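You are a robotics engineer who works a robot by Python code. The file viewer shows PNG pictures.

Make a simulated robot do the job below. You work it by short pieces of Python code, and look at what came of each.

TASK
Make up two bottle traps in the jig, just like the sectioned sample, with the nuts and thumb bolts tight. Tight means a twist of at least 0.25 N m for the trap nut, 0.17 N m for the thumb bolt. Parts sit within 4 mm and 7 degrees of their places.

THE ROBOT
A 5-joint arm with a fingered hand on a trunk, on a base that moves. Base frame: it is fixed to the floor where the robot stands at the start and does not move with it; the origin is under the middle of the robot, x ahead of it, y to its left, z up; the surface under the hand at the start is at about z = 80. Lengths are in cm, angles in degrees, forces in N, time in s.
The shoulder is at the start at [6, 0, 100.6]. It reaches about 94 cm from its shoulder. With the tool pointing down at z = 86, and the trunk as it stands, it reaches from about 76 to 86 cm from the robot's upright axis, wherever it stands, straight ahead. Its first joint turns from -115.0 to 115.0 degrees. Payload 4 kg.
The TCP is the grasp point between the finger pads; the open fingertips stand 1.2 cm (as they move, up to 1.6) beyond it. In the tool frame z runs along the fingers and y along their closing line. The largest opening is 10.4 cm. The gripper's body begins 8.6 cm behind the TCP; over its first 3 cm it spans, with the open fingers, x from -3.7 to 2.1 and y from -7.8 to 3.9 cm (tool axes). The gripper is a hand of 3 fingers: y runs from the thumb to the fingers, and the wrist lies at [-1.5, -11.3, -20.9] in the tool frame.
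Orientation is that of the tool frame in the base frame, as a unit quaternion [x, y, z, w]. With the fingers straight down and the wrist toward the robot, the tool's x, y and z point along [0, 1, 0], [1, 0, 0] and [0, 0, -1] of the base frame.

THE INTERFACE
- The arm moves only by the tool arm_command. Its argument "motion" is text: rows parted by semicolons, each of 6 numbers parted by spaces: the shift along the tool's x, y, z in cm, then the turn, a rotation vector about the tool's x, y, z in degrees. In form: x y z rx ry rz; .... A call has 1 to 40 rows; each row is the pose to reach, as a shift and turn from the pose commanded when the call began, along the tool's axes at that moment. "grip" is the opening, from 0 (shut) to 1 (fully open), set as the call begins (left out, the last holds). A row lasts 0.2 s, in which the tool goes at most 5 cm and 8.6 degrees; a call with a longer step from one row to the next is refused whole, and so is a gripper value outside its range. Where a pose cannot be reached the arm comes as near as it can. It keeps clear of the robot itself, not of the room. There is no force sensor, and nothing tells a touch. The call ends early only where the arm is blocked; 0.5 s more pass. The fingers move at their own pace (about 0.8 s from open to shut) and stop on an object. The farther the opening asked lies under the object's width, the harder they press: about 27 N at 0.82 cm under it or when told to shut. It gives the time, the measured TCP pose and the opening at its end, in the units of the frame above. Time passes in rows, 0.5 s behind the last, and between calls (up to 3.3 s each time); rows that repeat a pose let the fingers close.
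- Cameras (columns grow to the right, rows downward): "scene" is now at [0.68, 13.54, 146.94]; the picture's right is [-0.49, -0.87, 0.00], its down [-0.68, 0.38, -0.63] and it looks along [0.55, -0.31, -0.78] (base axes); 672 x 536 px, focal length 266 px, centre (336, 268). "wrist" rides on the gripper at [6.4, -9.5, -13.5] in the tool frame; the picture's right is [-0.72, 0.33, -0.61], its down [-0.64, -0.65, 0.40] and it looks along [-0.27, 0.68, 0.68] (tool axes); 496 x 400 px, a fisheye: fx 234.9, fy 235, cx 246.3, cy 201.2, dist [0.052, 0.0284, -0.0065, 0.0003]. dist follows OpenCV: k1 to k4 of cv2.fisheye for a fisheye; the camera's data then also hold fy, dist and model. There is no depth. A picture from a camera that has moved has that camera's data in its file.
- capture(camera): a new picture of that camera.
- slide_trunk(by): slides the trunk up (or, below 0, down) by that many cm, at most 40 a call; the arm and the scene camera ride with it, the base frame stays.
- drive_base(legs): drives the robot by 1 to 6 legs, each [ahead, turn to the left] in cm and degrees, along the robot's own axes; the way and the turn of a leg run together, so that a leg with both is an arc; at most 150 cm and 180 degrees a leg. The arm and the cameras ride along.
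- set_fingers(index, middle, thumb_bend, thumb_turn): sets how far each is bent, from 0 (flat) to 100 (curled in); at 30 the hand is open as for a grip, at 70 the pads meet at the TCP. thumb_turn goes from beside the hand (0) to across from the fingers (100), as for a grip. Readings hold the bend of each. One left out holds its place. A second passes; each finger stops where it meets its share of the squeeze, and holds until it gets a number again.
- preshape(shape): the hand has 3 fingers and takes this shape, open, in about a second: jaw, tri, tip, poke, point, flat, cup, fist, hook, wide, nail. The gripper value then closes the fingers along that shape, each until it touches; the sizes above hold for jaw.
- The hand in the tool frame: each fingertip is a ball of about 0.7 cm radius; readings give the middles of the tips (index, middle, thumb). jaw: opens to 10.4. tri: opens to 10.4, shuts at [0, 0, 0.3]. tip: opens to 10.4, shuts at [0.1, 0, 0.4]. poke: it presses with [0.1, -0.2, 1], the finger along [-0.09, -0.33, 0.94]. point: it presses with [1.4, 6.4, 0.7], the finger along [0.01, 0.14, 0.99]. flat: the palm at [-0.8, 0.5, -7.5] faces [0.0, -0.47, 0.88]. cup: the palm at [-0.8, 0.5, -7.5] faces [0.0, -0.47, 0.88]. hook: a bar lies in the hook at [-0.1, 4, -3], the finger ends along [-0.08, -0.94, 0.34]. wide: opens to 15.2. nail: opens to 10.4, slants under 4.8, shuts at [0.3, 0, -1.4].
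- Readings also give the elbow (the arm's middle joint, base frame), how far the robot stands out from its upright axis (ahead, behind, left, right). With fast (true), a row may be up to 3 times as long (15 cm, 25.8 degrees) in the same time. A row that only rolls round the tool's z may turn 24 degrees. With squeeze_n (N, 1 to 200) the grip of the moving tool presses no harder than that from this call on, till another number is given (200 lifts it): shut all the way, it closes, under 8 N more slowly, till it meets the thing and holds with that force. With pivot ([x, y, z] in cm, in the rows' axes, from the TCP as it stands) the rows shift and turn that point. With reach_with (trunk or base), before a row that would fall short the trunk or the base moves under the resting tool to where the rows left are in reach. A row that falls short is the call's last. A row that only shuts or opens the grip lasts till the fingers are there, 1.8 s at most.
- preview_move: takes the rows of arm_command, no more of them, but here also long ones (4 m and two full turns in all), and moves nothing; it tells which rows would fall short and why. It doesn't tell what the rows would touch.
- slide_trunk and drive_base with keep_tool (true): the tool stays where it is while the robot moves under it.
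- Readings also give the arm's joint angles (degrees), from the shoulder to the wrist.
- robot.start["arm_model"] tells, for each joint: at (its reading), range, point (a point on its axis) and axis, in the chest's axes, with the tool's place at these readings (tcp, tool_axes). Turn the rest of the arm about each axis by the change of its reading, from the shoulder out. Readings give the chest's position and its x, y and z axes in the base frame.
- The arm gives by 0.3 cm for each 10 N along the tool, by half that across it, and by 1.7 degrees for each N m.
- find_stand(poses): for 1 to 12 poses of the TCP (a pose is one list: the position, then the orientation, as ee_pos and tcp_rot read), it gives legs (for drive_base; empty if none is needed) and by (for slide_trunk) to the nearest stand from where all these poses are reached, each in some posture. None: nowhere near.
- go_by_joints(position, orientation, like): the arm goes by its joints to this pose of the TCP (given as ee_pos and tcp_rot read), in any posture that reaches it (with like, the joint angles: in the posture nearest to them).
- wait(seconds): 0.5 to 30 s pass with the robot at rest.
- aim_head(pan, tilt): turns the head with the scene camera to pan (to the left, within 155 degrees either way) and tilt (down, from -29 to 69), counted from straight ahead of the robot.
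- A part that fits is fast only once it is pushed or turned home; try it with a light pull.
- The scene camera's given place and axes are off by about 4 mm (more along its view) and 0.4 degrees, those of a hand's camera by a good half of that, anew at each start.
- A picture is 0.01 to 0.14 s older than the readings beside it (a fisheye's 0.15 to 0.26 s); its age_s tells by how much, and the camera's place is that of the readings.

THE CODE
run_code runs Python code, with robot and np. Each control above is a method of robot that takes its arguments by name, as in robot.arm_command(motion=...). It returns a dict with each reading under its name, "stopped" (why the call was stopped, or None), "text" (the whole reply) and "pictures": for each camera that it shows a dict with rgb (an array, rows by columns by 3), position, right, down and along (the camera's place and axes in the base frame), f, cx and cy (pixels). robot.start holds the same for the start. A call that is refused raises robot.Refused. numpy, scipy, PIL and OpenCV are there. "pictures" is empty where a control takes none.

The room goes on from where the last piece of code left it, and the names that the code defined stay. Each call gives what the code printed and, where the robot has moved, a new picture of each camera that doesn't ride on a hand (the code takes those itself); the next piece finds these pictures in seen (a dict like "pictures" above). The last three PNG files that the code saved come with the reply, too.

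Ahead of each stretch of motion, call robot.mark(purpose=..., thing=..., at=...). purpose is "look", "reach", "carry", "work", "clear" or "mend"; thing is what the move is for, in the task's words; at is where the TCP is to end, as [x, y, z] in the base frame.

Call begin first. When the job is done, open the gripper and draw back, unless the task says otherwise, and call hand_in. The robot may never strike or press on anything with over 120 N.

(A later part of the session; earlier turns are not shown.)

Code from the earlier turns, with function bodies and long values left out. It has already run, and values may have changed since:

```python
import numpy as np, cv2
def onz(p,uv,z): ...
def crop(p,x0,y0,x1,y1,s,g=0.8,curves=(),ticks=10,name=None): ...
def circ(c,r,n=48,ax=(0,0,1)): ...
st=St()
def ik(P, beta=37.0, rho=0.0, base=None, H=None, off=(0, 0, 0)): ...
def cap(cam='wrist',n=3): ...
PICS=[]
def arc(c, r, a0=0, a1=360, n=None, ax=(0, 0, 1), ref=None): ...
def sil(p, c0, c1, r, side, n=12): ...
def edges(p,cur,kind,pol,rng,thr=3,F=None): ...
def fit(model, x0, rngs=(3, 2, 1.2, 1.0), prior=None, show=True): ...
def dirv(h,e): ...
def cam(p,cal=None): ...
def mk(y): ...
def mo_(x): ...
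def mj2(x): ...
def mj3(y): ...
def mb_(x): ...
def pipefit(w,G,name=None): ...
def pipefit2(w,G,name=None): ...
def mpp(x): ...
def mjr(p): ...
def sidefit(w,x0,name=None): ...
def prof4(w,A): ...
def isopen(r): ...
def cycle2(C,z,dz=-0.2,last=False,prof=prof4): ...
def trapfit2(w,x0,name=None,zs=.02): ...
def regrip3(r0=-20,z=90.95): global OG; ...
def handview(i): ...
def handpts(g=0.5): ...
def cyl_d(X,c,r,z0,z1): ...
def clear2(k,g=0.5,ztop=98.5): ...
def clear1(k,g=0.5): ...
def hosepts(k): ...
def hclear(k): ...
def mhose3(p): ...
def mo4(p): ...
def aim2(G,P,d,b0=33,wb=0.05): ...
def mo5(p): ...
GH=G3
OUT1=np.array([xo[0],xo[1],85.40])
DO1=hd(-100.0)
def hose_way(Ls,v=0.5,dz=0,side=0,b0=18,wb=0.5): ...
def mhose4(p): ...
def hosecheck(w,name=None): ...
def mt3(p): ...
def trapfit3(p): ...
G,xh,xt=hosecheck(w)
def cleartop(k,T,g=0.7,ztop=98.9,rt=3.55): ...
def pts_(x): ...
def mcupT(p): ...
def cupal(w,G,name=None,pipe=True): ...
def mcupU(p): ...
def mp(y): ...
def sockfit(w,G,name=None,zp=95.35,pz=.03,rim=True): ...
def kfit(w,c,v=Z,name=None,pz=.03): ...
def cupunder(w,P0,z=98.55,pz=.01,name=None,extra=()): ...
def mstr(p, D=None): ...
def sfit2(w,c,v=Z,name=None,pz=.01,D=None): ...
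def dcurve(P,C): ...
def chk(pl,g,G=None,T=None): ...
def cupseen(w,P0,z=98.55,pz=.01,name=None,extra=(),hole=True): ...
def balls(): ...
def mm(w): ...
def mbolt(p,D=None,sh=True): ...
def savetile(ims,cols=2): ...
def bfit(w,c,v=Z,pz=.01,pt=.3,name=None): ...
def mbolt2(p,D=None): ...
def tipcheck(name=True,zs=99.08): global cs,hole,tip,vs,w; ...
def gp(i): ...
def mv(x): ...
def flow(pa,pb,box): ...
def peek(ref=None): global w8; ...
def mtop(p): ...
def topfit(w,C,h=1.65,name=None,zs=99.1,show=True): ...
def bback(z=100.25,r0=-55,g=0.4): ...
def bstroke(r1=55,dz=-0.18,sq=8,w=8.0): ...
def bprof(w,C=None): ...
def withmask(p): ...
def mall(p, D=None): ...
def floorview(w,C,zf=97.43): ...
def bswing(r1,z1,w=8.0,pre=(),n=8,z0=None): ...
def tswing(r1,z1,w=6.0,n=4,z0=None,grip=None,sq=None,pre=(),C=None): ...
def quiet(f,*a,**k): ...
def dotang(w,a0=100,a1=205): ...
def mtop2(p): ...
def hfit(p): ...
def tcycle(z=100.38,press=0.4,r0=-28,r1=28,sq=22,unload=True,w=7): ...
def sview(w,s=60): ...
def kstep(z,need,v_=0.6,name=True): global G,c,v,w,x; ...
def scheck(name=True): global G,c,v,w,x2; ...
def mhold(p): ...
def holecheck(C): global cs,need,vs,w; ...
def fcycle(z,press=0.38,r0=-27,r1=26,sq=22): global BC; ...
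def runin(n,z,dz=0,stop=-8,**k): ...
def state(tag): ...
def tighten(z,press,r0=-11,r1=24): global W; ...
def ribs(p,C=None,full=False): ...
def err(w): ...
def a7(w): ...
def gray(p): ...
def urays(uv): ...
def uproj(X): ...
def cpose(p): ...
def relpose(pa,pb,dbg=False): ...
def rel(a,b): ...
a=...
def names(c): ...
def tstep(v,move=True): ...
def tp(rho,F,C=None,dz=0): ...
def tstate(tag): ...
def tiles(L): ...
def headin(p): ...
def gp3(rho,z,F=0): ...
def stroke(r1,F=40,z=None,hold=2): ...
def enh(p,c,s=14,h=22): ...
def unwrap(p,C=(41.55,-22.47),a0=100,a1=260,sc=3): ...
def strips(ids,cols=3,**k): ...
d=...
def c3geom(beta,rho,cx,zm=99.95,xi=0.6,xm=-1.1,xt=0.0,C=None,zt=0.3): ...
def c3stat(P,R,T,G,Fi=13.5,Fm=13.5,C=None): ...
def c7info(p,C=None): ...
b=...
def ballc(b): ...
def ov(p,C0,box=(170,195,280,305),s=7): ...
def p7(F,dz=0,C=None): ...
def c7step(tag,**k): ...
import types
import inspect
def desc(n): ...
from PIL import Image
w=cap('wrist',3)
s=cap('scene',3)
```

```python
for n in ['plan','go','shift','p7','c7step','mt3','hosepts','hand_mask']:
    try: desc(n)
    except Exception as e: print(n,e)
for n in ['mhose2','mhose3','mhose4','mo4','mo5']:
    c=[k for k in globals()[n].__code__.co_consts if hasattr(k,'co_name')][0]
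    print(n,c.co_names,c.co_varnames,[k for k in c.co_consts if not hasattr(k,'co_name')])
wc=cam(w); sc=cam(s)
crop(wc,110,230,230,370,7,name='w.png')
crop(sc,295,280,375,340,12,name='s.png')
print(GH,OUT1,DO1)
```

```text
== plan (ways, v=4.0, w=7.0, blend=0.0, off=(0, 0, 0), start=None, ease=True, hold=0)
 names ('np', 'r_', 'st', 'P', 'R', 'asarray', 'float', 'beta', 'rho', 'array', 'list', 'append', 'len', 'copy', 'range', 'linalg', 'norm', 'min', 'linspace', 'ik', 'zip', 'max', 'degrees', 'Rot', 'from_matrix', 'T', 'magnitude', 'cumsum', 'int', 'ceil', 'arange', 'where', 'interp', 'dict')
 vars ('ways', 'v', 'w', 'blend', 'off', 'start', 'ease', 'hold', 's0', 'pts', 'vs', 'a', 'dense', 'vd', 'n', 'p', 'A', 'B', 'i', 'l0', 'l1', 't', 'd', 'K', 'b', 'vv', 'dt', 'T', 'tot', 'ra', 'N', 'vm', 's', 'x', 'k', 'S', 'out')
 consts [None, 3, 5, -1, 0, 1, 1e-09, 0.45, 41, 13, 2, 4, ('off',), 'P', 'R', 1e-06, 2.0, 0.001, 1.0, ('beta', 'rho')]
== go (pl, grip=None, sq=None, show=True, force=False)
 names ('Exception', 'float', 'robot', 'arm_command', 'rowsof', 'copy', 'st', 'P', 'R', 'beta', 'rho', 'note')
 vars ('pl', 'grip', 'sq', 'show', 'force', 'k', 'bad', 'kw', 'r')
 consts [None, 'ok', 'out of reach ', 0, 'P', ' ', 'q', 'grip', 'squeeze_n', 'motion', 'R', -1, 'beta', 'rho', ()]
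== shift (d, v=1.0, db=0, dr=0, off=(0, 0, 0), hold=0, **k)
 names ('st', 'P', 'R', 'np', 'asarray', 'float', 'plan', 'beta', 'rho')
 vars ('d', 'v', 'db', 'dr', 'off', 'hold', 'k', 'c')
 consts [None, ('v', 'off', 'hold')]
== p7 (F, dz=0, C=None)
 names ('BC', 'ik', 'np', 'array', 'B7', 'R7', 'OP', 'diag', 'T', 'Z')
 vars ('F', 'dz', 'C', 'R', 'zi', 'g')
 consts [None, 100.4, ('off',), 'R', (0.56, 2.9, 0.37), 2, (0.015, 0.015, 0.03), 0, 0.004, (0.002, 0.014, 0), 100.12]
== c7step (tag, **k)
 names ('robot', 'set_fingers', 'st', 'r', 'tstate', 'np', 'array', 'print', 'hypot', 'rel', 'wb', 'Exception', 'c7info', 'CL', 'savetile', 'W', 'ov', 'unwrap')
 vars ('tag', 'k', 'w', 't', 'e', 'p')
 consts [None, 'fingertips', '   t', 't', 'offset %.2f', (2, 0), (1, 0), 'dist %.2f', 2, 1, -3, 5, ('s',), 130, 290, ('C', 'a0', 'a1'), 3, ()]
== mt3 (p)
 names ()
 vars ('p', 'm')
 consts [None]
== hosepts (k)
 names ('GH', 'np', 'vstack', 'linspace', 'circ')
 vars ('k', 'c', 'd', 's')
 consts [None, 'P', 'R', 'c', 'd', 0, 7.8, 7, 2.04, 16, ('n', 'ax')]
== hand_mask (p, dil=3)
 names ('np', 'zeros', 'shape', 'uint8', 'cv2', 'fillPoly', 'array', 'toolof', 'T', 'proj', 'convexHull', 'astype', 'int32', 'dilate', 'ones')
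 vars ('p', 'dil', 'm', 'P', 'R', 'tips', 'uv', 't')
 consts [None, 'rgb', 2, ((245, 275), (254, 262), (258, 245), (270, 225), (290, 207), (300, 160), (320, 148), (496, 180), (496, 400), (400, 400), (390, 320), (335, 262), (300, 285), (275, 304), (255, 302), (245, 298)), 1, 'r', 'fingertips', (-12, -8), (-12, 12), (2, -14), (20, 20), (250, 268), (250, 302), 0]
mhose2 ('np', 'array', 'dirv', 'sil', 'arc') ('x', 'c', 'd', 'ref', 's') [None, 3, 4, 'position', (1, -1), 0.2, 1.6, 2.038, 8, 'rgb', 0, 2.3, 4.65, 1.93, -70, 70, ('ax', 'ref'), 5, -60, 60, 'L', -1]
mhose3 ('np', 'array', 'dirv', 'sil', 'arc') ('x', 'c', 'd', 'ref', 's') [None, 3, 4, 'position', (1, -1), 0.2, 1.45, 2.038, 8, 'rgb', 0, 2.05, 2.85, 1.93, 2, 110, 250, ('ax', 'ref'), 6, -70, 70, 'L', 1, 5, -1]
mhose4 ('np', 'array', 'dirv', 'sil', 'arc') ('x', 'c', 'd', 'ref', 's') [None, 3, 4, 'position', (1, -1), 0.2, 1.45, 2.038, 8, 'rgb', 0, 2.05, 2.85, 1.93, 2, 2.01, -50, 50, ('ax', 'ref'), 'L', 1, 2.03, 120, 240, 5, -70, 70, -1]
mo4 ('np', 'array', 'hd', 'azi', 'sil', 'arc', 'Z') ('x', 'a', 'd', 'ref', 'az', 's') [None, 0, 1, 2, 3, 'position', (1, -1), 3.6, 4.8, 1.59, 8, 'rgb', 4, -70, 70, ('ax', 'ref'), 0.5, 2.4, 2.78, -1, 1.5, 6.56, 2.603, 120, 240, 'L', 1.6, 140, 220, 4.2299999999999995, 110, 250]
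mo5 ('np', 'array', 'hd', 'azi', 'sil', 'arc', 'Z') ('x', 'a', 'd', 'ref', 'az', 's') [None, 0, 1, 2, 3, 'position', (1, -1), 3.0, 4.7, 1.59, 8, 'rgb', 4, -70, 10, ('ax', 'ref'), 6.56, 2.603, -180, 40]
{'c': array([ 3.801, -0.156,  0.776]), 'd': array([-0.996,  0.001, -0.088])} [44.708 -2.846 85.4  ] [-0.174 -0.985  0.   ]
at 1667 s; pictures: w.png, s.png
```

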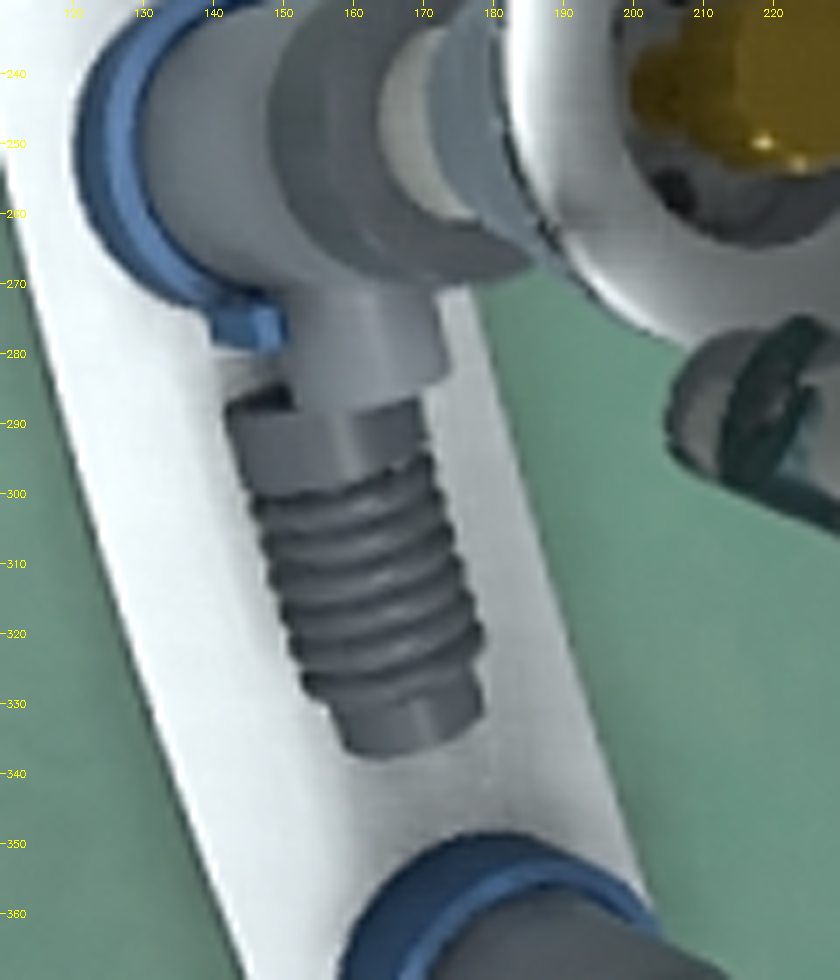

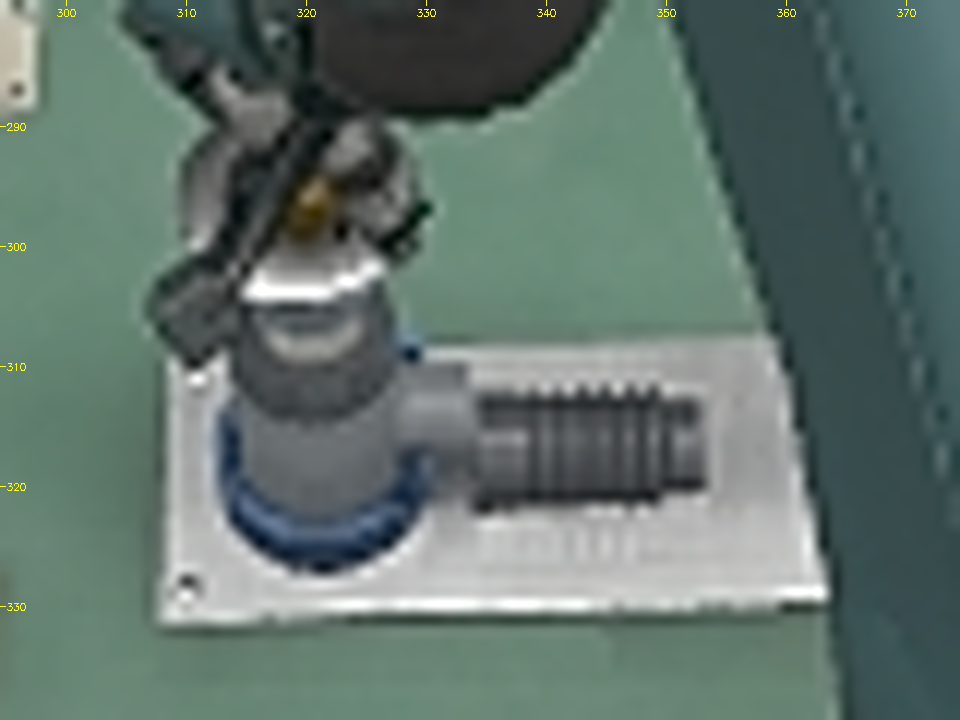

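```python
for i in range(575,len(PICS)):
    p=PICS[i]; r=p.get('r',{})
    if 'model' not in p or p.get('model')!='fisheye': continue
    t=np.array(r['fingertips'])
    print(i,r['t'],'cmd',np.round(p['cmd'][0],2) if isinstance(p['cmd'],(tuple,list)) else '', 'dP',np.round(np.array(r['ee_pos'])-p['cmd'][0],2),'bend',r['bend'],'tips',t.tolist(),'off %.2f'%(t[2,0]-t[1,0]))
```

```text
4 cmd [ 41.36 -22.38 100.01] dP [0.31 0.36 1.46] bend [71.0, 69.0, 70.0, 100.0] tips [[0.83, 0.28, 0.32], [-0.93, 0.74, 0.4], [-0.12, -0.98, 0.3]] off 0.81
576 1563.5 cmd [ 41.36 -22.4   99.51] dP [0.33 0.12 1.8 ] bend [72.0, 71.0, 68.0, 100.0] tips [[0.63, 0.44, 0.07], [-0.89, 0.41, 0.14], [-0.2, -0.98, 0.13]] off 0.69
577 1565.2 cmd [ 41.36 -22.36  99.14] dP [0.17 0.18 2.13] bend [72.0, 71.0, 68.0, 100.0] tips [[0.7, 0.32, 0.08], [-0.89, 0.41, 0.14], [-0.25, -0.85, 0.21]] off 0.64
578 1567.1 cmd [ 41.38 -22.3   99.08] dP [-0.05 -0.09  2.13] bend [72.0, 72.0, 68.0, 100.0] tips [[0.7, 0.32, 0.08], [-0.94, 0.16, -0.09], [-0.31, -0.73, 0.23]] off 0.63
579 1568.4 cmd [ 41.38 -22.3   99.08] dP [ 0.48 -0.17  2.35] bend [70.0, 71.0, 69.0, 98.0] tips [[0.82, 0.8, 0.26], [-0.98, 0.38, 0.18], [0.59, -1.16, 0.36]] off 1.57
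580 1572.4 cmd [ 41.36 -22.36 102.  ] dP [-0.13  0.06 -0.13] bend [70.0, 68.0, 69.0, 100.0] tips [[0.53, 0.68, 0.39], [-1.09, 0.94, 0.46], [0.03, -0.98, 0.29]] off 1.12
581 1574.9 cmd [ 41.51 -22.23  99.7 ] dP [0.14 0.06 1.75] bend [71.0, 70.0, 70.0, 100.0] tips [[0.58, 0.48, 0.23], [-1.21, 0.83, 0.39], [0.06, -0.98, 0.38]] off 1.27
582 1576.2 cmd [ 41.51 -22.23  99.7 ] dP [0.43 0.16 1.31] bend [73.0, 73.0, 65.0, 96.0] tips [[0.63, 0.03, 0.02], [-1.15, 0.11, 0.04], [1.15, -1.11, 0.1]] off 2.30
583 1579.7 cmd [ 41.75 -22.4  101.06] dP [ 0.05  0.02 -0.05] bend [57.0, 57.0, 58.0, 100.0] tips [[0.88, 2.34, 0.45], [-0.81, 2.43, 0.39], [0.0, -2.51, 0.34]] off 0.81
584 1580.9 cmd [ 41.67 -22.36 101.14] dP [-0.11 -0.02  0.14] bend [63.0, 64.0, 65.0, 100.0] tips [[0.87, 1.64, 0.41], [-0.84, 1.55, 0.42], [-0.02, -1.45, 0.38]] off 0.82
585 1583.2 cmd [ 41.67 -22.51  99.4 ] dP [-0.03  0.17  0.74] bend [65.0, 64.0, 65.0, 100.0] tips [[0.87, 1.32, 0.39], [-0.84, 1.55, 0.42], [-0.06, -1.74, 0.39]] off 0.78
586 1587.0 cmd [ 41.67 -22.36 100.77] dP [-0.16  0.04 -0.14] bend [57.0, 56.0, 56.0, 100.0] tips [[0.98, 2.4, 0.4], [-0.89, 2.45, 0.4], [0.07, -2.54, 0.3]] off 0.96
587 1588.6 cmd [ 41.67 -22.36 100.77] dP [-0.17  0.05 -0.18] bend [65.0, 65.0, 62.0, 100.0] tips [[0.89, 1.24, 0.41], [-0.98, 1.52, 0.44], [-0.02, -1.65, 0.21]] off 0.96
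588 1590.4 cmd [ 41.67 -22.48  99.34] dP [-0.12  0.1   0.88] bend [67.0, 65.0, 62.0, 100.0] tips [[1.01, 1.23, 0.28], [-1.1, 1.35, 0.36], [-0.13, -1.82, 0.2]] off 0.97
589 1592.3 cmd [ 41.67 -22.45  99.3 ] dP [0.05 0.02 0.95] bend [69.0, 65.0, 62.0, 100.0] tips [[0.86, 1.01, 0.3], [-1.09, 1.44, 0.3], [-0.45, -1.7, 0.17]] off 0.64
590 1594.0 cmd [ 41.68 -22.44  99.24] dP [ 0.02 -0.1   0.94] bend [69.0, 65.0, 62.0, 100.0] tips [[0.95, 1.06, 0.24], [-1.09, 1.44, 0.3], [-0.56, -1.54, 0.07]] off 0.53
591 1596.8 cmd [ 41.65 -22.51 100.45] dP [-0.15  0.12 -0.14] bend [67.0, 64.0, 62.0, 100.0] tips [[0.88, 1.07, 0.42], [-0.91, 1.63, 0.33], [-0.41, -1.6, 0.2]] off 0.50
592 1599.0 cmd [ 41.65 -22.51 101.1 ] dP [ 0.05 -0.01 -0.08] bend [53.0, 53.0, 53.0, 100.0] tips [[0.82, 2.85, 0.42], [-0.86, 2.97, 0.43], [0.01, -2.99, 0.26]] off 0.87
593 1602.3 cmd [ 41.49 -22.24 102.03] dP [-0.1   0.03  0.01] bend [65.0, 66.0, 66.0, 100.0] tips [[0.83, 1.3, 0.4], [-0.84, 1.21, 0.29], [0.04, -1.26, 0.35]] off 0.88
594 1604.5 cmd [ 41.35 -22.5  100.25] dP [0.03 0.11 0.92] bend [64.0, 68.0, 64.0, 100.0] tips [[0.91, 1.43, 0.35], [-0.87, 1.08, 0.18], [-0.02, -1.66, 0.27]] off 0.85
595 1607.2 cmd [ 41.68 -22.42 100.89] dP [-0.05 -0.12  0.24] bend [57.0, 57.0, 55.0, 100.0] tips [[0.78, 2.48, 0.37], [-0.91, 2.41, 0.31], [-0.06, -2.65, 0.34]] off 0.85
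596 1608.7 cmd [ 41.68 -22.42 100.89] dP [-0.09  0.11  0.42] bend [66.0, 64.0, 66.0, 100.0] tips [[0.94, 1.28, 0.4], [-0.93, 1.39, 0.42], [-0.05, -1.26, 0.32]] off 0.88
597 1612.4 cmd [ 41.68 -22.42 100.84] dP [-0.14 -0.01 -0.14] bend [55.0, 56.0, 56.0, 100.0] tips [[0.88, 2.62, 0.42], [-0.94, 2.55, 0.41], [0.04, -2.62, 0.32]] off 0.98
598 1614.1 cmd [ 41.68 -22.42 100.84] dP [-0.15 -0.01 -0.11] bend [66.0, 64.0, 63.0, 100.0] tips [[0.93, 1.2, 0.46], [-0.78, 1.58, 0.32], [0.0, -1.58, 0.34]] off 0.78
599 1616.0 cmd [ 41.68 -22.54  98.9 ] dP [-0.03  0.11  1.15] bend [70.0, 65.0, 62.0, 100.0] tips [[1.04, 0.93, 0.28], [-0.87, 1.5, 0.34], [0.02, -1.75, 0.22]] off 0.89
600 1617.3 cmd [ 41.68 -22.42 100.24] dP [-0.18  0.01  0.13] bend [69.0, 64.0, 62.0, 100.0] tips [[1.04, 0.93, 0.28], [-0.87, 1.5, 0.34], [0.02, -1.75, 0.22]] off 0.89
601 1620.4 cmd [ 41.68 -22.42 101.34] dP [-0.1   0.01 -0.01] bend [56.0, 56.0, 55.0, 100.0] tips [[0.94, 2.6, 0.39], [-0.87, 2.56, 0.35], [0.03, -2.62, 0.24]] off 0.90
602 1623.0 cmd [ 41.59 -21.85 101.05] dP [-0.03  0.16 -0.07] bend [53.0, 60.0, 59.0, 100.0] tips [[0.55, 2.91, 0.37], [-1.11, 2.08, 0.27], [-0.06, -2.1, 0.35]] off 1.05
603 1625.3 cmd [ 41.58 -21.96  99.43] dP [0.32 0.41 1.22] bend [54.0, 61.0, 61.0, 100.0] tips [[0.57, 2.8, 0.33], [-1.06, 1.93, 0.33], [-0.03, -2.21, 0.35]] off 1.03
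604 1627.0 cmd [ 41.43 -22.16  99.34] dP [0.41 0.67 1.3 ] bend [55.0, 63.0, 62.0, 100.0] tips [[0.26, 2.59, 0.47], [-1.07, 1.78, 0.24], [0.02, -2.48, 0.36]] off 1.09
605 1628.9 cmd [ 41.65 -21.89 101.09] dP [-0.18  0.08 -0.14] bend [53.0, 59.0, 59.0, 100.0] tips [[0.6, 2.89, 0.45], [-1.08, 2.05, 0.4], [-0.02, -2.13, 0.35]] off 1.06
606 1631.5 cmd [ 41.35 -22.31  99.71] dP [0.43 0.66 0.93] bend [53.0, 59.0, 59.0, 100.0] tips [[0.66, 2.89, 0.4], [-1.08, 2.05, 0.4], [-0.02, -2.13, 0.35]] off 1.06
607 1632.8 cmd [ 41.35 -22.31  99.71] dP [0.32 0.22 1.04] bend [50.0, 56.0, 73.0, 100.0] tips [[0.71, 3.3, 0.46], [-1.11, 2.12, 0.86], [0.1, -0.78, 0.42]] off 1.21
608 1633.7 cmd [ 41.35 -22.31  99.71] dP [0.18 0.31 0.82] bend [55.0, 59.0, 67.0, 100.0] tips [[0.64, 2.7, 0.34], [-1.13, 1.79, 0.84], [0.4, -1.3, 0.3]] off 1.53
609 1635.0 cmd [ 41.35 -22.31  99.71] dP [0.16 0.37 0.83] bend [54.0, 57.0, 70.0, 100.0] tips [[0.56, 2.81, 0.35], [-1.12, 2.05, 0.86], [0.36, -1.12, 0.4]] off 1.48
610 1636.4 cmd [ 41.35 -22.31  99.71] dP [0.31 0.59 0.84] bend [55.0, 61.0, 73.0, 96.0] tips [[0.61, 2.72, 0.35], [-1.19, 1.59, 0.59], [0.83, -1.19, 0.48]] off 2.02
611 1637.9 cmd [ 41.35 -22.31  99.71] dP [0.25 0.37 0.93] bend [52.0, 59.0, 61.0, 97.0] tips [[0.77, 3.01, 0.42], [-1.29, 1.76, 0.83], [0.55, -2.74, 0.48]] off 1.84
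612 1645.1 cmd [ 41.65 -21.94 102.14] dP [-0.21  0.22 -0.  ] bend [53.0, 56.0, 60.0, 98.0] tips [[0.64, 2.9, 0.37], [-1.09, 2.48, 0.3], [0.48, -2.03, 0.42]] off 1.57
613 1648.4 cmd [ 44.27  -2.24 102.43] dP [ 0.04  0.03 -0.05] bend [53.0, 60.0, 59.0, 100.0] tips [[0.64, 2.9, 0.37], [-1.12, 2.03, 0.38], [-0.03, -2.07, 0.31]] off 1.09
614 1650.1 cmd [ 44.05  -2.21 101.09] dP [-0.18  0.11 -0.07] bend [53.0, 60.0, 59.0, 100.0] tips [[0.64, 2.9, 0.37], [-1.12, 2.03, 0.38], [-0.03, -2.07, 0.31]] off 1.09
615 1652.6 cmd [44.03 -2.84 99.71] dP [0.13 0.79 1.07] bend [56.0, 63.0, 59.0, 100.0] tips [[0.41, 2.42, 0.37], [-1.11, 1.77, 0.23], [-0.03, -2.07, 0.31]] off 1.08
616 1653.9 cmd [44.03 -2.84 99.71] dP [-0.03  0.68  1.02] bend [53.0, 59.0, 72.0, 100.0] tips [[0.35, 2.71, 0.48], [-1.29, 1.79, 0.69], [0.15, -1.27, 0.49]] off 1.44
617 1655.9 cmd [44.03 -2.84 99.71] dP [-0.17  0.3   0.69] bend [58.0, 63.0, 66.0, 99.0] tips [[0.52, 2.42, 0.32], [-1.23, 1.5, 0.55], [0.67, -1.19, 0.23]] off 1.90
618 1655.9 cmd [44.03 -2.84 99.71] dP [-0.17  0.3   0.69] bend [58.0, 63.0, 66.0, 99.0] tips [[0.52, 2.42, 0.32], [-1.23, 1.5, 0.55], [0.67, -1.19, 0.23]] off 1.90
619 1657.2 cmd [44.03 -2.84 99.71] dP [-0.11  0.27  0.52] bend [53.0, 65.0, 76.0, 98.0] tips [[0.18, 2.98, 0.19], [-1.08, 1.31, 0.47], [0.74, -0.53, 0.1]] off 1.82
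620 1659.2 cmd [ 43.58  -3.59 100.31] dP [-0.07  0.21  0.19] bend [52.0, 64.0, 72.0, 98.0] tips [[0.53, 2.98, 0.49], [-0.92, 1.4, 0.42], [0.77, -0.45, 0.18]] off 1.69
621 1666.4 cmd [ 43.88  -3.29 102.51] dP [-0.04  0.03 -0.16] bend [48.0, 48.0, 47.0, 100.0] tips [[0.98, 3.56, 0.39], [-0.89, 3.63, 0.3], [0.0, -3.71, 0.27]] off 0.89
622 1666.4 cmd [ 43.88  -3.29 102.51] dP [-0.04  0.03 -0.16] bend [48.0, 48.0, 47.0, 100.0] tips [[0.98, 3.56, 0.39], [-0.89, 3.63, 0.3], [0.0, -3.71, 0.27]] off 0.89
at 1667 s; pictures: none, as the robot has not moved
```

```python
ims=[crop(cam(PICS[i]),175,200,275,300,4,g=0.6) for i in (613,614,615,616,617,619,620,621)]
A=np.vstack([np.hstack(ims[:4]),np.hstack(ims[4:])]); Image.fromarray(A).save('w.png')
ims=[crop(cam(PICS[i]),175,200,275,300,4,g=0.6) for i in (605,606,607,608,609,610,611,612)]
A=np.vstack([np.hstack(ims[:4]),np.hstack(ims[4:])]); Image.fromarray(A).save('s.png')
```

```text
at 1667 s; pictures: w.png, s.png
```

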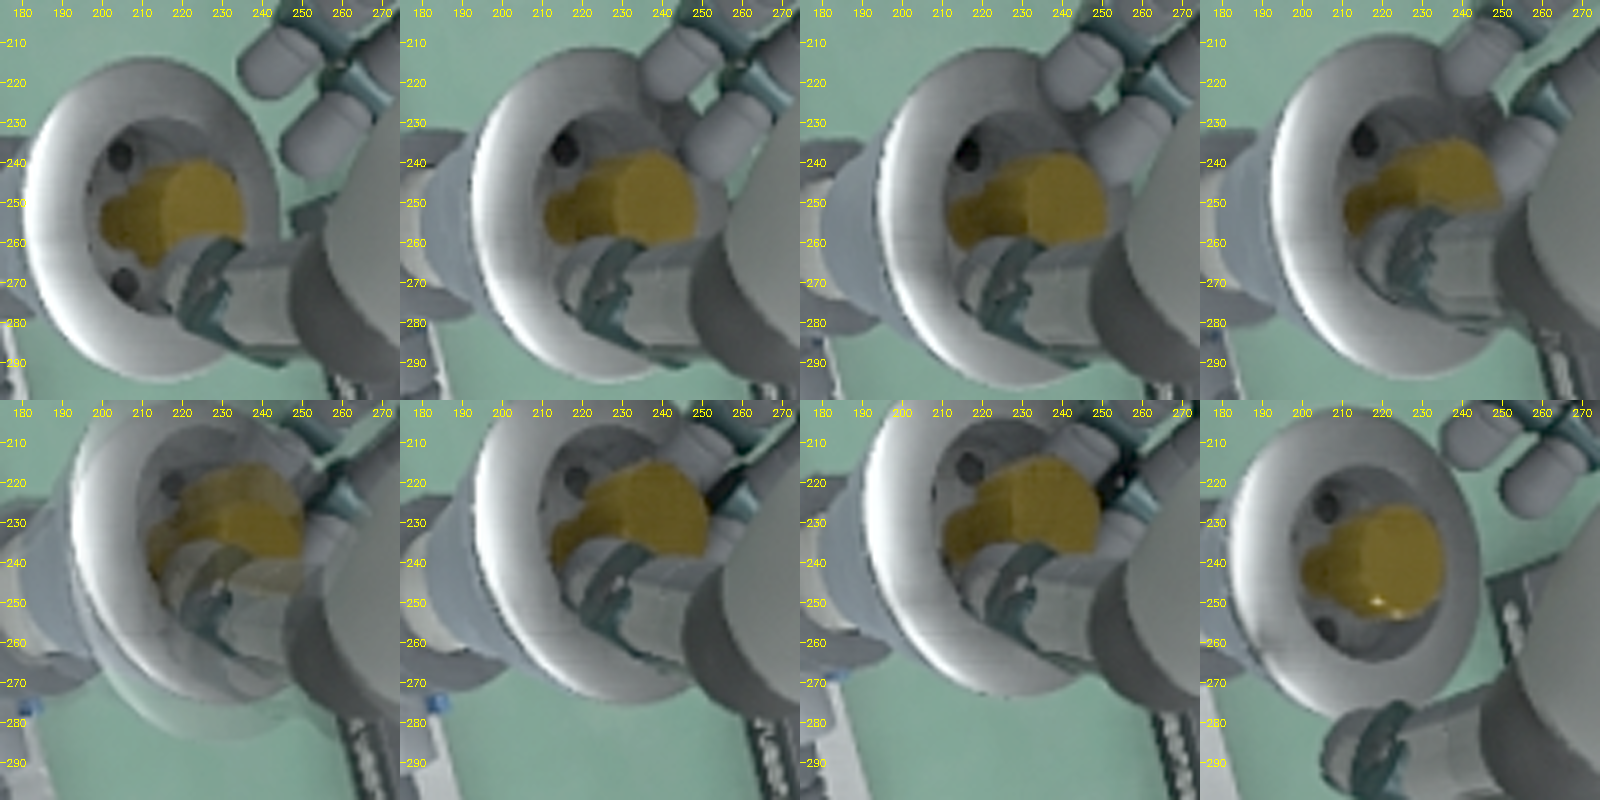

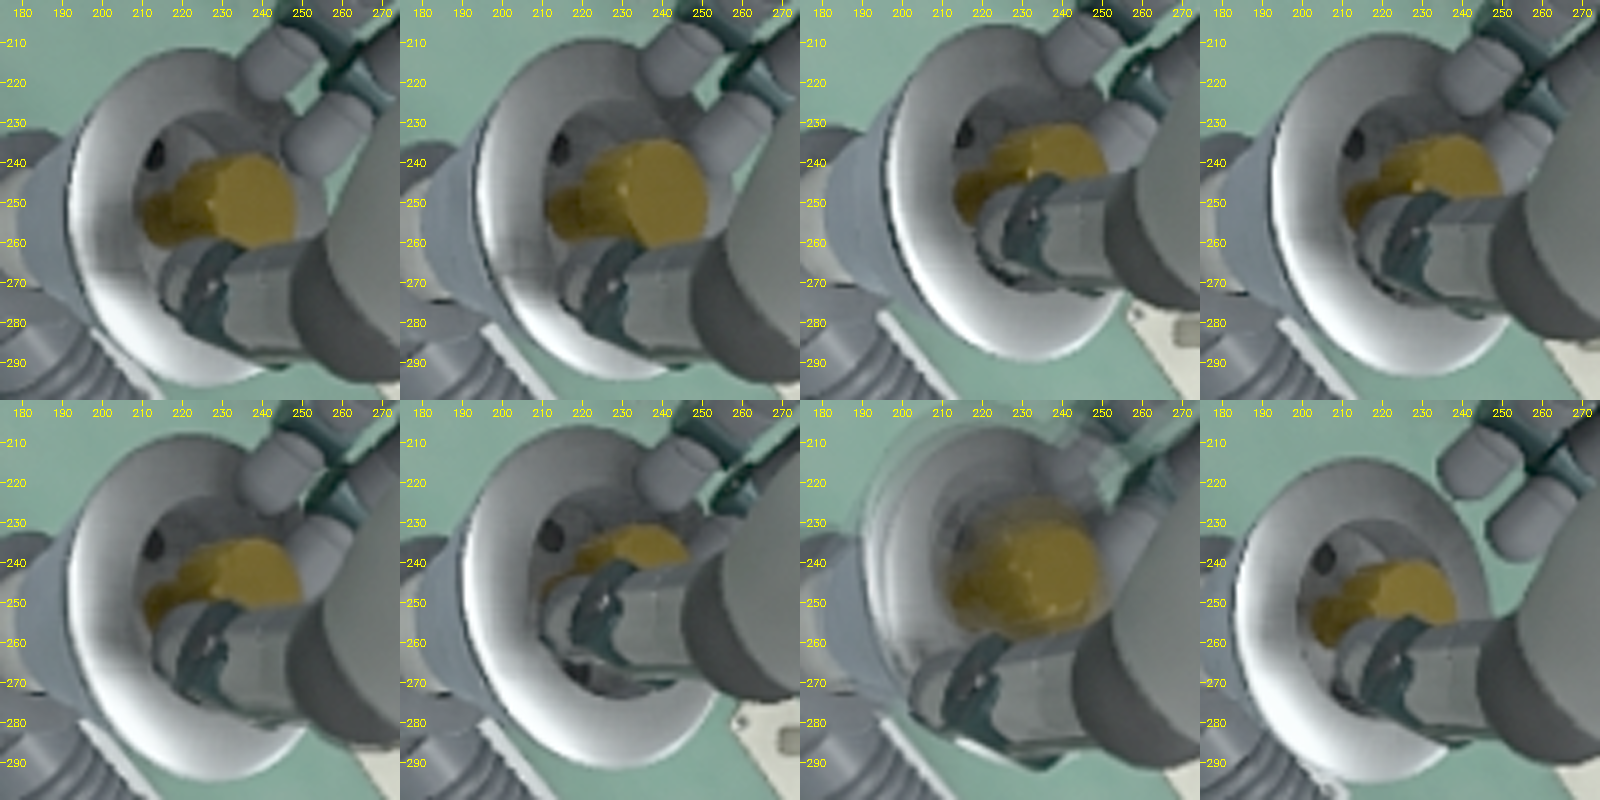

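```python
import cv2
def zoomh(p,c,rad=24,s=14):
    a=p['rgb'][c[1]-rad:c[1]+rad,c[0]-rad:c[0]+rad].astype(float)
    g=a[...,0]*0.6+a[...,1]*0.4
    g=cv2.resize(g,None,fx=s,fy=s,interpolation=cv2.INTER_CUBIC)
    g=np.clip((g-25)/(105-25),0,1)*255
    return np.dstack([g]*3).astype(np.uint8)
w8=cap('wrist',8)
A=np.hstack([zoomh(PICS[613],(217,254)),zoomh(w8,(217,240))])
Image.fromarray(A).save('w.png')
```

```text
at 1667 s; pictures: w.png
```

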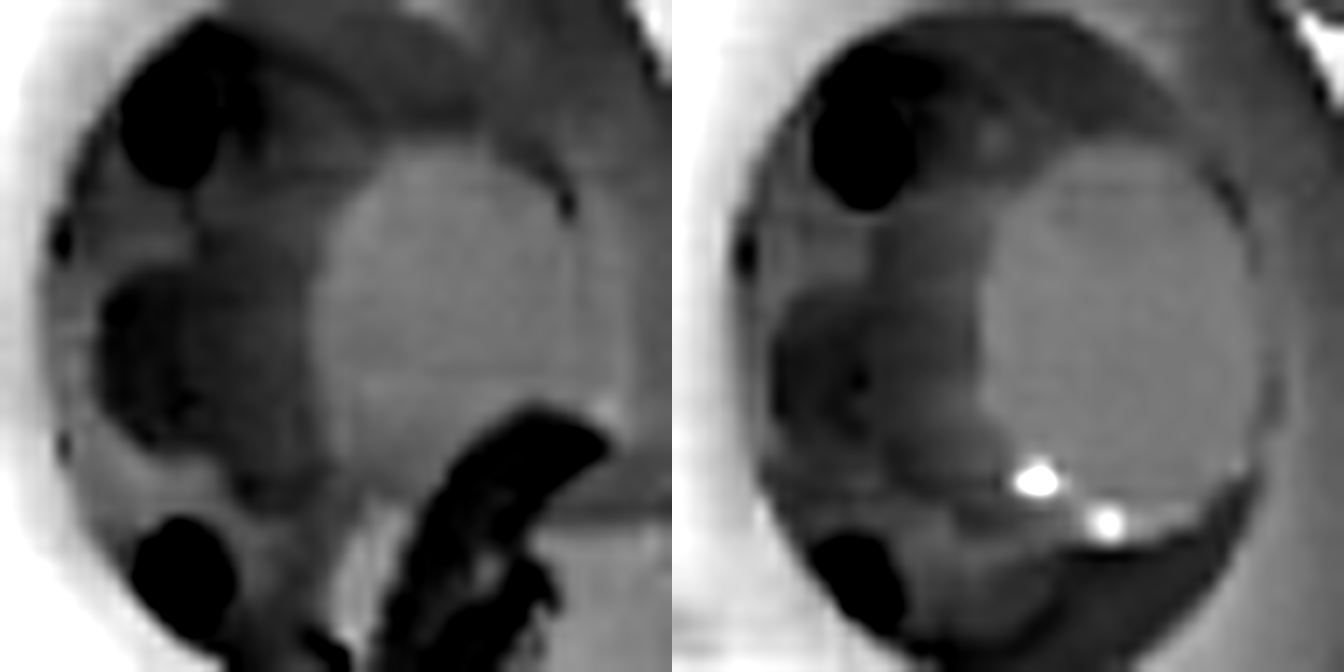

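```python
wc=cam(w8); sc=cam(cap('scene',8))
def ringpts(c,d,r,n=48): return circ(c,r,n=n,ax=d)
for z in (82.6,83.0,83.4):
    print(z, np.round(onz(wc,(156,288),z),2), np.round(onz(wc,(168,330),z),2), '|', np.round(onz(sc,(333.8,317),z),2), np.round(onz(sc,(352.6,316.5),z),2))
for i in range(119,129):
    p=PICS[i]; print(i,p['r']['t'],np.round(p['cmd'][0],2),p['r']['gripper_width'],p['r']['joint angles'],p['r'].get('shape'))
for i in range(255,268):
    p=PICS[i]; print(i,p['r']['t'],np.round(p['cmd'][0],2),p['r']['gripper_width'],p['r']['joint angles'],p['r'].get('shape'),p['r']['chest position'],np.round(p['base'],2))
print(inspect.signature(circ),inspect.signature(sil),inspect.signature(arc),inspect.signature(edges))
```

```text
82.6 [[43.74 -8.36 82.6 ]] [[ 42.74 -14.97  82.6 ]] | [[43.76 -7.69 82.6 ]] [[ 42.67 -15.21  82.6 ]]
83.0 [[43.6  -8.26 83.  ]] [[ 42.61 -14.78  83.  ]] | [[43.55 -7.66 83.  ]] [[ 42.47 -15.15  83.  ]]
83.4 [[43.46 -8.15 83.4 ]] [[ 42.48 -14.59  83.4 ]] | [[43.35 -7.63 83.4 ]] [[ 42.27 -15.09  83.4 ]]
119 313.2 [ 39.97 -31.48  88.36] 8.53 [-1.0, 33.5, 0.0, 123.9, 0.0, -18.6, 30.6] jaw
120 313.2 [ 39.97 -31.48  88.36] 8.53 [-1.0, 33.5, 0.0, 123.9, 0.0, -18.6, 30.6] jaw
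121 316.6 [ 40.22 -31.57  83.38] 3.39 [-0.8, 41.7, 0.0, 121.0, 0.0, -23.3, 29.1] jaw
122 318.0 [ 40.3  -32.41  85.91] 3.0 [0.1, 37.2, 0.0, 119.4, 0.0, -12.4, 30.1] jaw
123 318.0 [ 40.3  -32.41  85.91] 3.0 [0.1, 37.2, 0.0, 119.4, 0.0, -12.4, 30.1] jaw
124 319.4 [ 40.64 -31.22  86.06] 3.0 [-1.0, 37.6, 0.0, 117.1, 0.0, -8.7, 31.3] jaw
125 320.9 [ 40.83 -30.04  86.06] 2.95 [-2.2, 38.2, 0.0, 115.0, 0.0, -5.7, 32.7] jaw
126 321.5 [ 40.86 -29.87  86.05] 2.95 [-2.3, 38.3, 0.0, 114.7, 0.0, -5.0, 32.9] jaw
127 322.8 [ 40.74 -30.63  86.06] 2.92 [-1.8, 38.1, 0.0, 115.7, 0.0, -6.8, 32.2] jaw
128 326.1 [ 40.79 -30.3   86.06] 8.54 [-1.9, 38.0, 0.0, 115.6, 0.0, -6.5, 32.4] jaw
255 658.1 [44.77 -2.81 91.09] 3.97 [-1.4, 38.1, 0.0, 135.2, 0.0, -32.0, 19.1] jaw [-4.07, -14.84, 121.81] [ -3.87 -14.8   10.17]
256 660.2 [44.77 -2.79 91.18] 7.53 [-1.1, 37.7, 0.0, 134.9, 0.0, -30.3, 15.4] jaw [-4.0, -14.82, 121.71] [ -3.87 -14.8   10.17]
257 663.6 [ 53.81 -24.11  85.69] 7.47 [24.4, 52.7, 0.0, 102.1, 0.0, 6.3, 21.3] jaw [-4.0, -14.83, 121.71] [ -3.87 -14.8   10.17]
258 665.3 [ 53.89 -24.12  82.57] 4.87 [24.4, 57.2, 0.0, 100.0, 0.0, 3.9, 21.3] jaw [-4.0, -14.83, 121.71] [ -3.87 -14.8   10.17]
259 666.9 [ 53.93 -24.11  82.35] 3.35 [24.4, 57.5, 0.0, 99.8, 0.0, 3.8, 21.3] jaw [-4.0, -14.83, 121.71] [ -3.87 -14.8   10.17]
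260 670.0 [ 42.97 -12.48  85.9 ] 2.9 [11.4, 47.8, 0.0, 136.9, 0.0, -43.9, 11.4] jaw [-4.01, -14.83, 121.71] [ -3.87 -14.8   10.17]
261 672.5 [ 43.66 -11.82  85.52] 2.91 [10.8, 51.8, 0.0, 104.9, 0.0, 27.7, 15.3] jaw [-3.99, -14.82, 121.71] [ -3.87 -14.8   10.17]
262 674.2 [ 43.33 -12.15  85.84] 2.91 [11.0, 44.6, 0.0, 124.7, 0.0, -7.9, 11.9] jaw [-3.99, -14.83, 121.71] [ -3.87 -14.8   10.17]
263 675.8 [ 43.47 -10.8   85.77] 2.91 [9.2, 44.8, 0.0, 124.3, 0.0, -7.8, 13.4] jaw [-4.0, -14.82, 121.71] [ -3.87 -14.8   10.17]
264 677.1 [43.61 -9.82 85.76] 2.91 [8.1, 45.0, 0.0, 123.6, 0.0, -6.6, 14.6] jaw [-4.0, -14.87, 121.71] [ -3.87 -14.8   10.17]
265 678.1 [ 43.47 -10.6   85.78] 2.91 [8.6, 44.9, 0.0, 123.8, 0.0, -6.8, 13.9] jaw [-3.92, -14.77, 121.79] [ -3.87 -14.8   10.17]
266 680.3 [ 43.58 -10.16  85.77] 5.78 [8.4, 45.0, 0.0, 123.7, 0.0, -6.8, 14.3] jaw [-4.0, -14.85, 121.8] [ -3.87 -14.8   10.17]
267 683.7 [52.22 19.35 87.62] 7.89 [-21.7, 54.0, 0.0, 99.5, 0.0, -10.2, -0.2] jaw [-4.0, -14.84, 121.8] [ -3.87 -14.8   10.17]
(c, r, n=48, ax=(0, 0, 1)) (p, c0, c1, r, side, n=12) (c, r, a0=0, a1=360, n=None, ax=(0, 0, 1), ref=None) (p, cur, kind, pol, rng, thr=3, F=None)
at 1667 s; pictures: none, as the robot has not moved
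```

```python
x0=[43.6,-7.8,83.05,-98.5,0]
m=mhose4(wc)
out=m(np.array(x0,float)); print(len(out),[ (np.shape(o[1]),o[2:]) for o in out])
xh=fit(m,x0,rngs=(4,3,2,1.2,1),prior=(1,1,0.3,10,2))
def hose_curves(c,d):
    return [circ(c,2.04,n=40,ax=d),circ(c+1.6*d,2.04,n=40,ax=d),circ(c+7.8*d,1.59,n=40,ax=d),circ(c+6.2*d,1.93,n=40,ax=d)]
c=xh[:3]; d=dirv(xh[3],xh[4])
oc=[circ(OUT1+DO1*4.9,1.59,n=40,ax=DO1)]
a=crop(wc,125,260,205,350,9,curves=hose_curves(c,d)+oc)
b=crop(sc,318,300,362,330,18,curves=hose_curves(c,d)+oc)
Image.fromarray(a).save('w.png'); Image.fromarray(b).save('s.png')
ims=[crop(cam(PICS[i]),90,160,330,360,2) for i in (119,121,122,124,259,261,262,264)]
A=np.vstack([np.hstack(ims[:4]),np.hstack(ims[4:])]); Image.fromarray(A).save('t.png')
```

```text
Traceback (most recent call last):
  File "code527", line 4, in <module>
    out=m(np.array(x0,float)); print(len(out),[ (np.shape(o[1]),o[2:]) for o in out])
  File "code280", line 4, in m
    return [(p,sil(p,c+d*.2,c+d*1.45,2.038,s,8),'rgb',0) for s in (1,-1)]+[(p,sil(p,c+d*2.05,c+d*2.85,1.93,s,2),'rgb',0) for s in (1,-1)]+[(p,arc(c,2.01,-50,50,ax=d,ref=ref),'L',1),(p,arc(c,2.03,120,240,ax=d,ref=ref),'L',1),(p,arc(c+d*x[5],2.038,-70,70,ax=d,ref=ref),'L',-1)]
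                                                                                                                                                                                                                                           ~^^^
IndexError: index 5 is out of bounds for axis 0 with size 5
at 1667 s; pictures: none, as the robot has not moved
```

```python
def mh6(p):
    def m(x):
        c=x[:3]; d=dirv(x[3],x[4]); ref=np.asarray(p['position'])-c
        L=x[5]; re=x[6]
        return [(p,sil(p,c+d*.3,c+d*1.45,2.038,s_,8),'rgb',0) for s_ in (1,-1)]+[(p,sil(p,c+d*(L-0.9),c+d*(L-0.15),re,s_,6),'rgb',0) for s_ in (1,-1)]+[(p,arc(c+d*L,re,-70,70,ax=d,ref=ref),'rgb',0),(p,arc(c+d*1.6,2.038,-65,65,ax=d,ref=ref),'L',-1)]
    return m
def mh6s(p):
    def m(x):
        c=x[:3]; d=dirv(x[3],x[4]); ref=np.asarray(p['position'])-c
        L=x[5]; re=x[6]
        return [(p,sil(p,c+d*.3,c+d*1.45,2.038,s_,4),'rgb',0) for s_ in (1,-1)]+[(p,sil(p,c+d*(L-1.0),c+d*(L-0.25),re,s_,3),'rgb',0) for s_ in (1,-1)]+[(p,arc(c+d*L,re,-60,60,n=6,ax=d,ref=ref),'rgb',0)]
    return m
x0=[43.6,-7.8,83.05,-98.5,0,7.8,1.59]
xh=fit(mh6(wc),x0,rngs=(4,3,2,1.2,1),prior=(1,1,0.3,10,1,0.3,0.1))
def hose_curves(c,d,L=7.8):
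    return [circ(c,2.04,n=40,ax=d),circ(c+1.6*d,2.04,n=40,ax=d),circ(c+L*d,1.59,n=40,ax=d),circ(c+6.2*d,1.93,n=40,ax=d)]
c=xh[:3]; d=dirv(xh[3],xh[4])
oc=[circ(OUT1+DO1*4.9,1.59,n=40,ax=DO1)]
a=crop(wc,125,260,205,350,9,curves=hose_curves(c,d,xh[5])+oc)
b=crop(sc,318,300,362,330,18,curves=hose_curves(c,d,xh[5])+oc)
Image.fromarray(a).save('w.png'); Image.fromarray(b).save('s.png')
ims=[crop(cam(PICS[i]),90,160,330,360,2) for i in (119,121,122,124,259,261,262,264)]
A=np.vstack([np.hstack(ims[:4]),np.hstack(ims[4:])]); Image.fromarray(A).save('t.png')
```

```text
fit [ 43.653  -7.808  82.883 -98.384  -0.542   7.59    1.594] sd [0.033 0.036 0.101 0.235 0.55  0.037 0.009] n 77 med 0.1 per curve [(8, 8), (7, 8), (6, 6), (6, 6), (23, 23), (20, 21)]
at 1667 s; pictures: w.png, s.png, t.png
```

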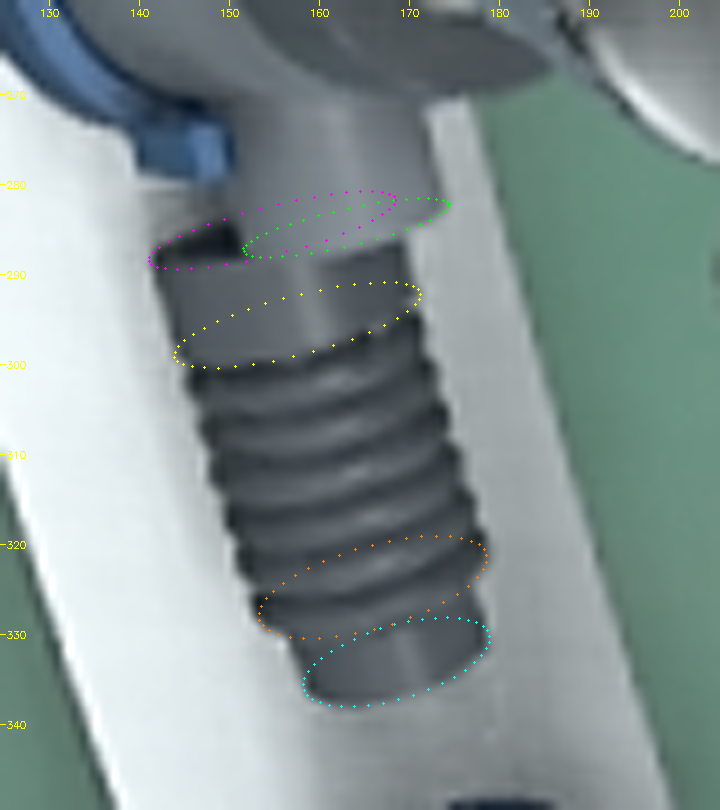

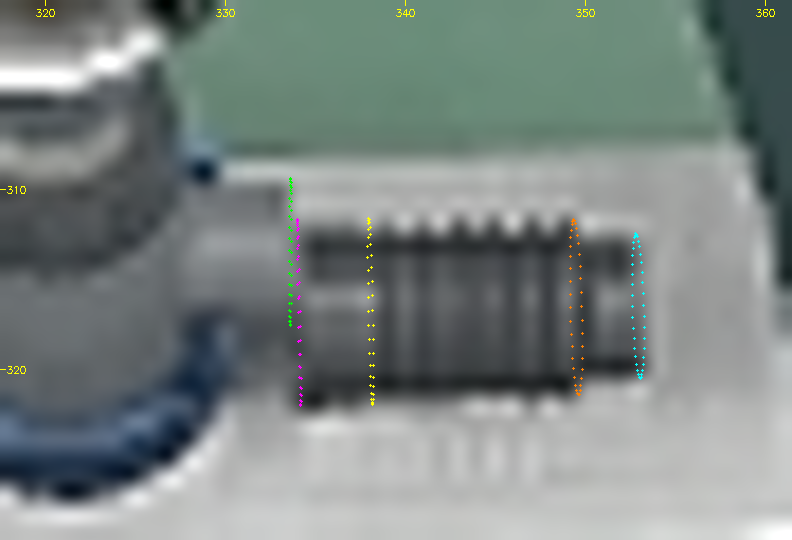

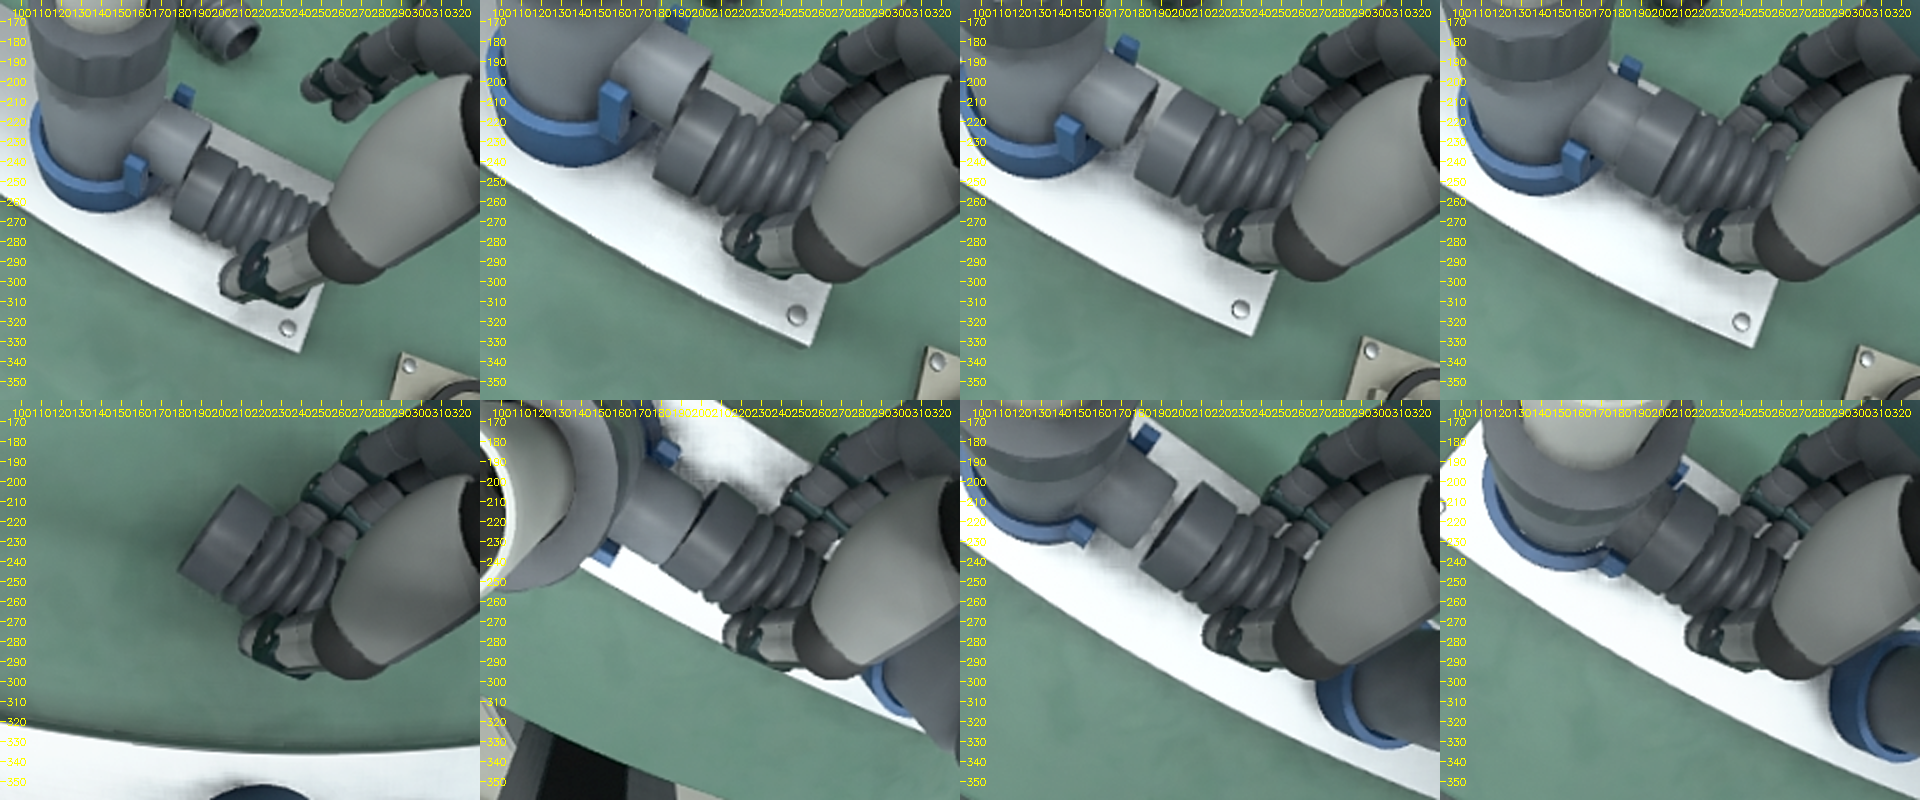

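```python
HC=xh[:3].copy(); HC[2]=82.9; HD=dirv(xh[3],0)
from scipy.optimize import brentq
def rho_for(P,beta,d):
    return brentq(lambda r: ik(P,beta,r)['R'][:,1]@d, -30,50)
TT1=np.array([44.55,-2.82]); TT2=np.array([41.6,-22.5])
def clr(k,g=0.7): return cleartop(k,TT1,g,ztop=100.6),cleartop(k,TT2,g,ztop=100.6)
for b in (24,28,31,34,37):
    P=HC+HD*3.9+np.array([0,0,0.5])
    r=rho_for(P,b,HD); k=ik(P,b,r)
    P2=OUT1+DO1*(3.3+3.9)+np.array([0,0,0.45]); r2=rho_for(P2,b,DO1); k2=ik(P2,b,r2)
    print(b,'pick',np.round(P,2),round(r,1),np.round(k['q'],1),k['ok'],'x',np.round(k['R'][:,0],3),'y',np.round(k['R'][:,1],3),np.round(clr(k),2),'| home',round(r2,1),np.round(k2['q'],1),np.round(clr(k2,0.55),2))
for i in (121,122,126,259,264):
    R=PICS[i]['cmd'][1]; print(i,'x',np.round(R[:,0],3),'y',np.round(R[:,1],3),'z',np.round(R[:,2],3), PICS[i]['r']['fingertips'], np.round(np.array(PICS[i]['r']['ee_pos'])-PICS[i]['cmd'][0],2))
```

```text
24 pick [ 43.08 -11.67  83.4 ] 10.2 [ 10.2  67.9 115.6 -27.5  10.2] True x [0.162 0.984 0.072] y [ 0.963 -0.142 -0.23 ] [1.15 1.43] | home 14.7 [  8.2  63.8 118.  -25.8  14.7] [0.96 3.15]
28 pick [ 43.08 -11.67  83.4 ] 10.3 [ 10.2  68.7 117.5 -34.3  10.3] True x [0.159 0.984 0.084] y [ 0.976 -0.144 -0.162] [2.28 1.79] | home 14.9 [  8.2  64.6 120.  -32.6  14.9] [1.89 3.29]
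31 pick [ 43.08 -11.67  83.4 ] 10.4 [ 10.2  69.6 118.7 -39.3  10.4] True x [0.155 0.983 0.093] y [ 0.983 -0.145 -0.111] [3.15 2.19] | home 15.0 [  8.2  65.4 121.3 -37.7  15. ] [2.64 3.41]
34 pick [ 43.08 -11.67  83.4 ] 10.4 [ 10.2  70.6 119.8 -44.4  10.4] True x [0.151 0.983 0.101] y [ 0.988 -0.146 -0.06 ] [4.01 2.63] | home 15.0 [  8.2  66.4 122.4 -42.8  15. ] [3.29 3.5 ]
37 pick [ 43.08 -11.67  83.4 ] 10.4 [ 10.2  71.8 120.6 -49.4  10.4] True x [0.146 0.983 0.109] y [ 0.989 -0.146 -0.008] [4.82 2.81] | home 15.1 [  8.2  67.6 123.3 -47.9  15.1] [3.25 3.63]
121 x [0.129 0.94  0.317] y [ 0.991 -0.136  0.   ] z [ 0.043  0.314 -0.949] [[0.54, 2.17, 0.39], [-1.1, 2.28, 0.46], [0.03, -2.66, 0.3]] [-0.    0.01  0.1 ]
122 x [0.184 0.939 0.291] y [ 0.982 -0.166 -0.086] z [-0.033  0.302 -0.953] [[0.54, 2.17, 0.39], [-1.12, 2.19, 0.43], [0.03, -2.66, 0.3]] [-0.01 -0.07 -0.06]
126 x [0.203 0.936 0.287] y [ 0.974 -0.164 -0.154] z [-0.097  0.311 -0.945] [[0.53, 2.23, 0.5], [-1.11, 2.34, 0.39], [-0.22, -2.63, 0.21]] [-0.07 -0.09 -0.  ]
259 x [0.558 0.821 0.117] y [ 0.803 -0.499 -0.326] z [-0.21   0.276 -0.938] [[0.62, 2.25, 0.46], [-1.1, 2.39, 0.36], [-0.01, -2.64, 0.31]] [-0.05 -0.05  0.01]
264 x [0.204 0.976 0.079] y [ 0.929 -0.167 -0.331] z [-0.31   0.141 -0.94 ] [[0.54, 2.18, 0.39], [-1.13, 2.32, 0.32], [-0.05, -2.63, 0.28]] [-0.05 -0.13  0.07]
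at 1667 s; pictures: none, as the robot has not moved
```

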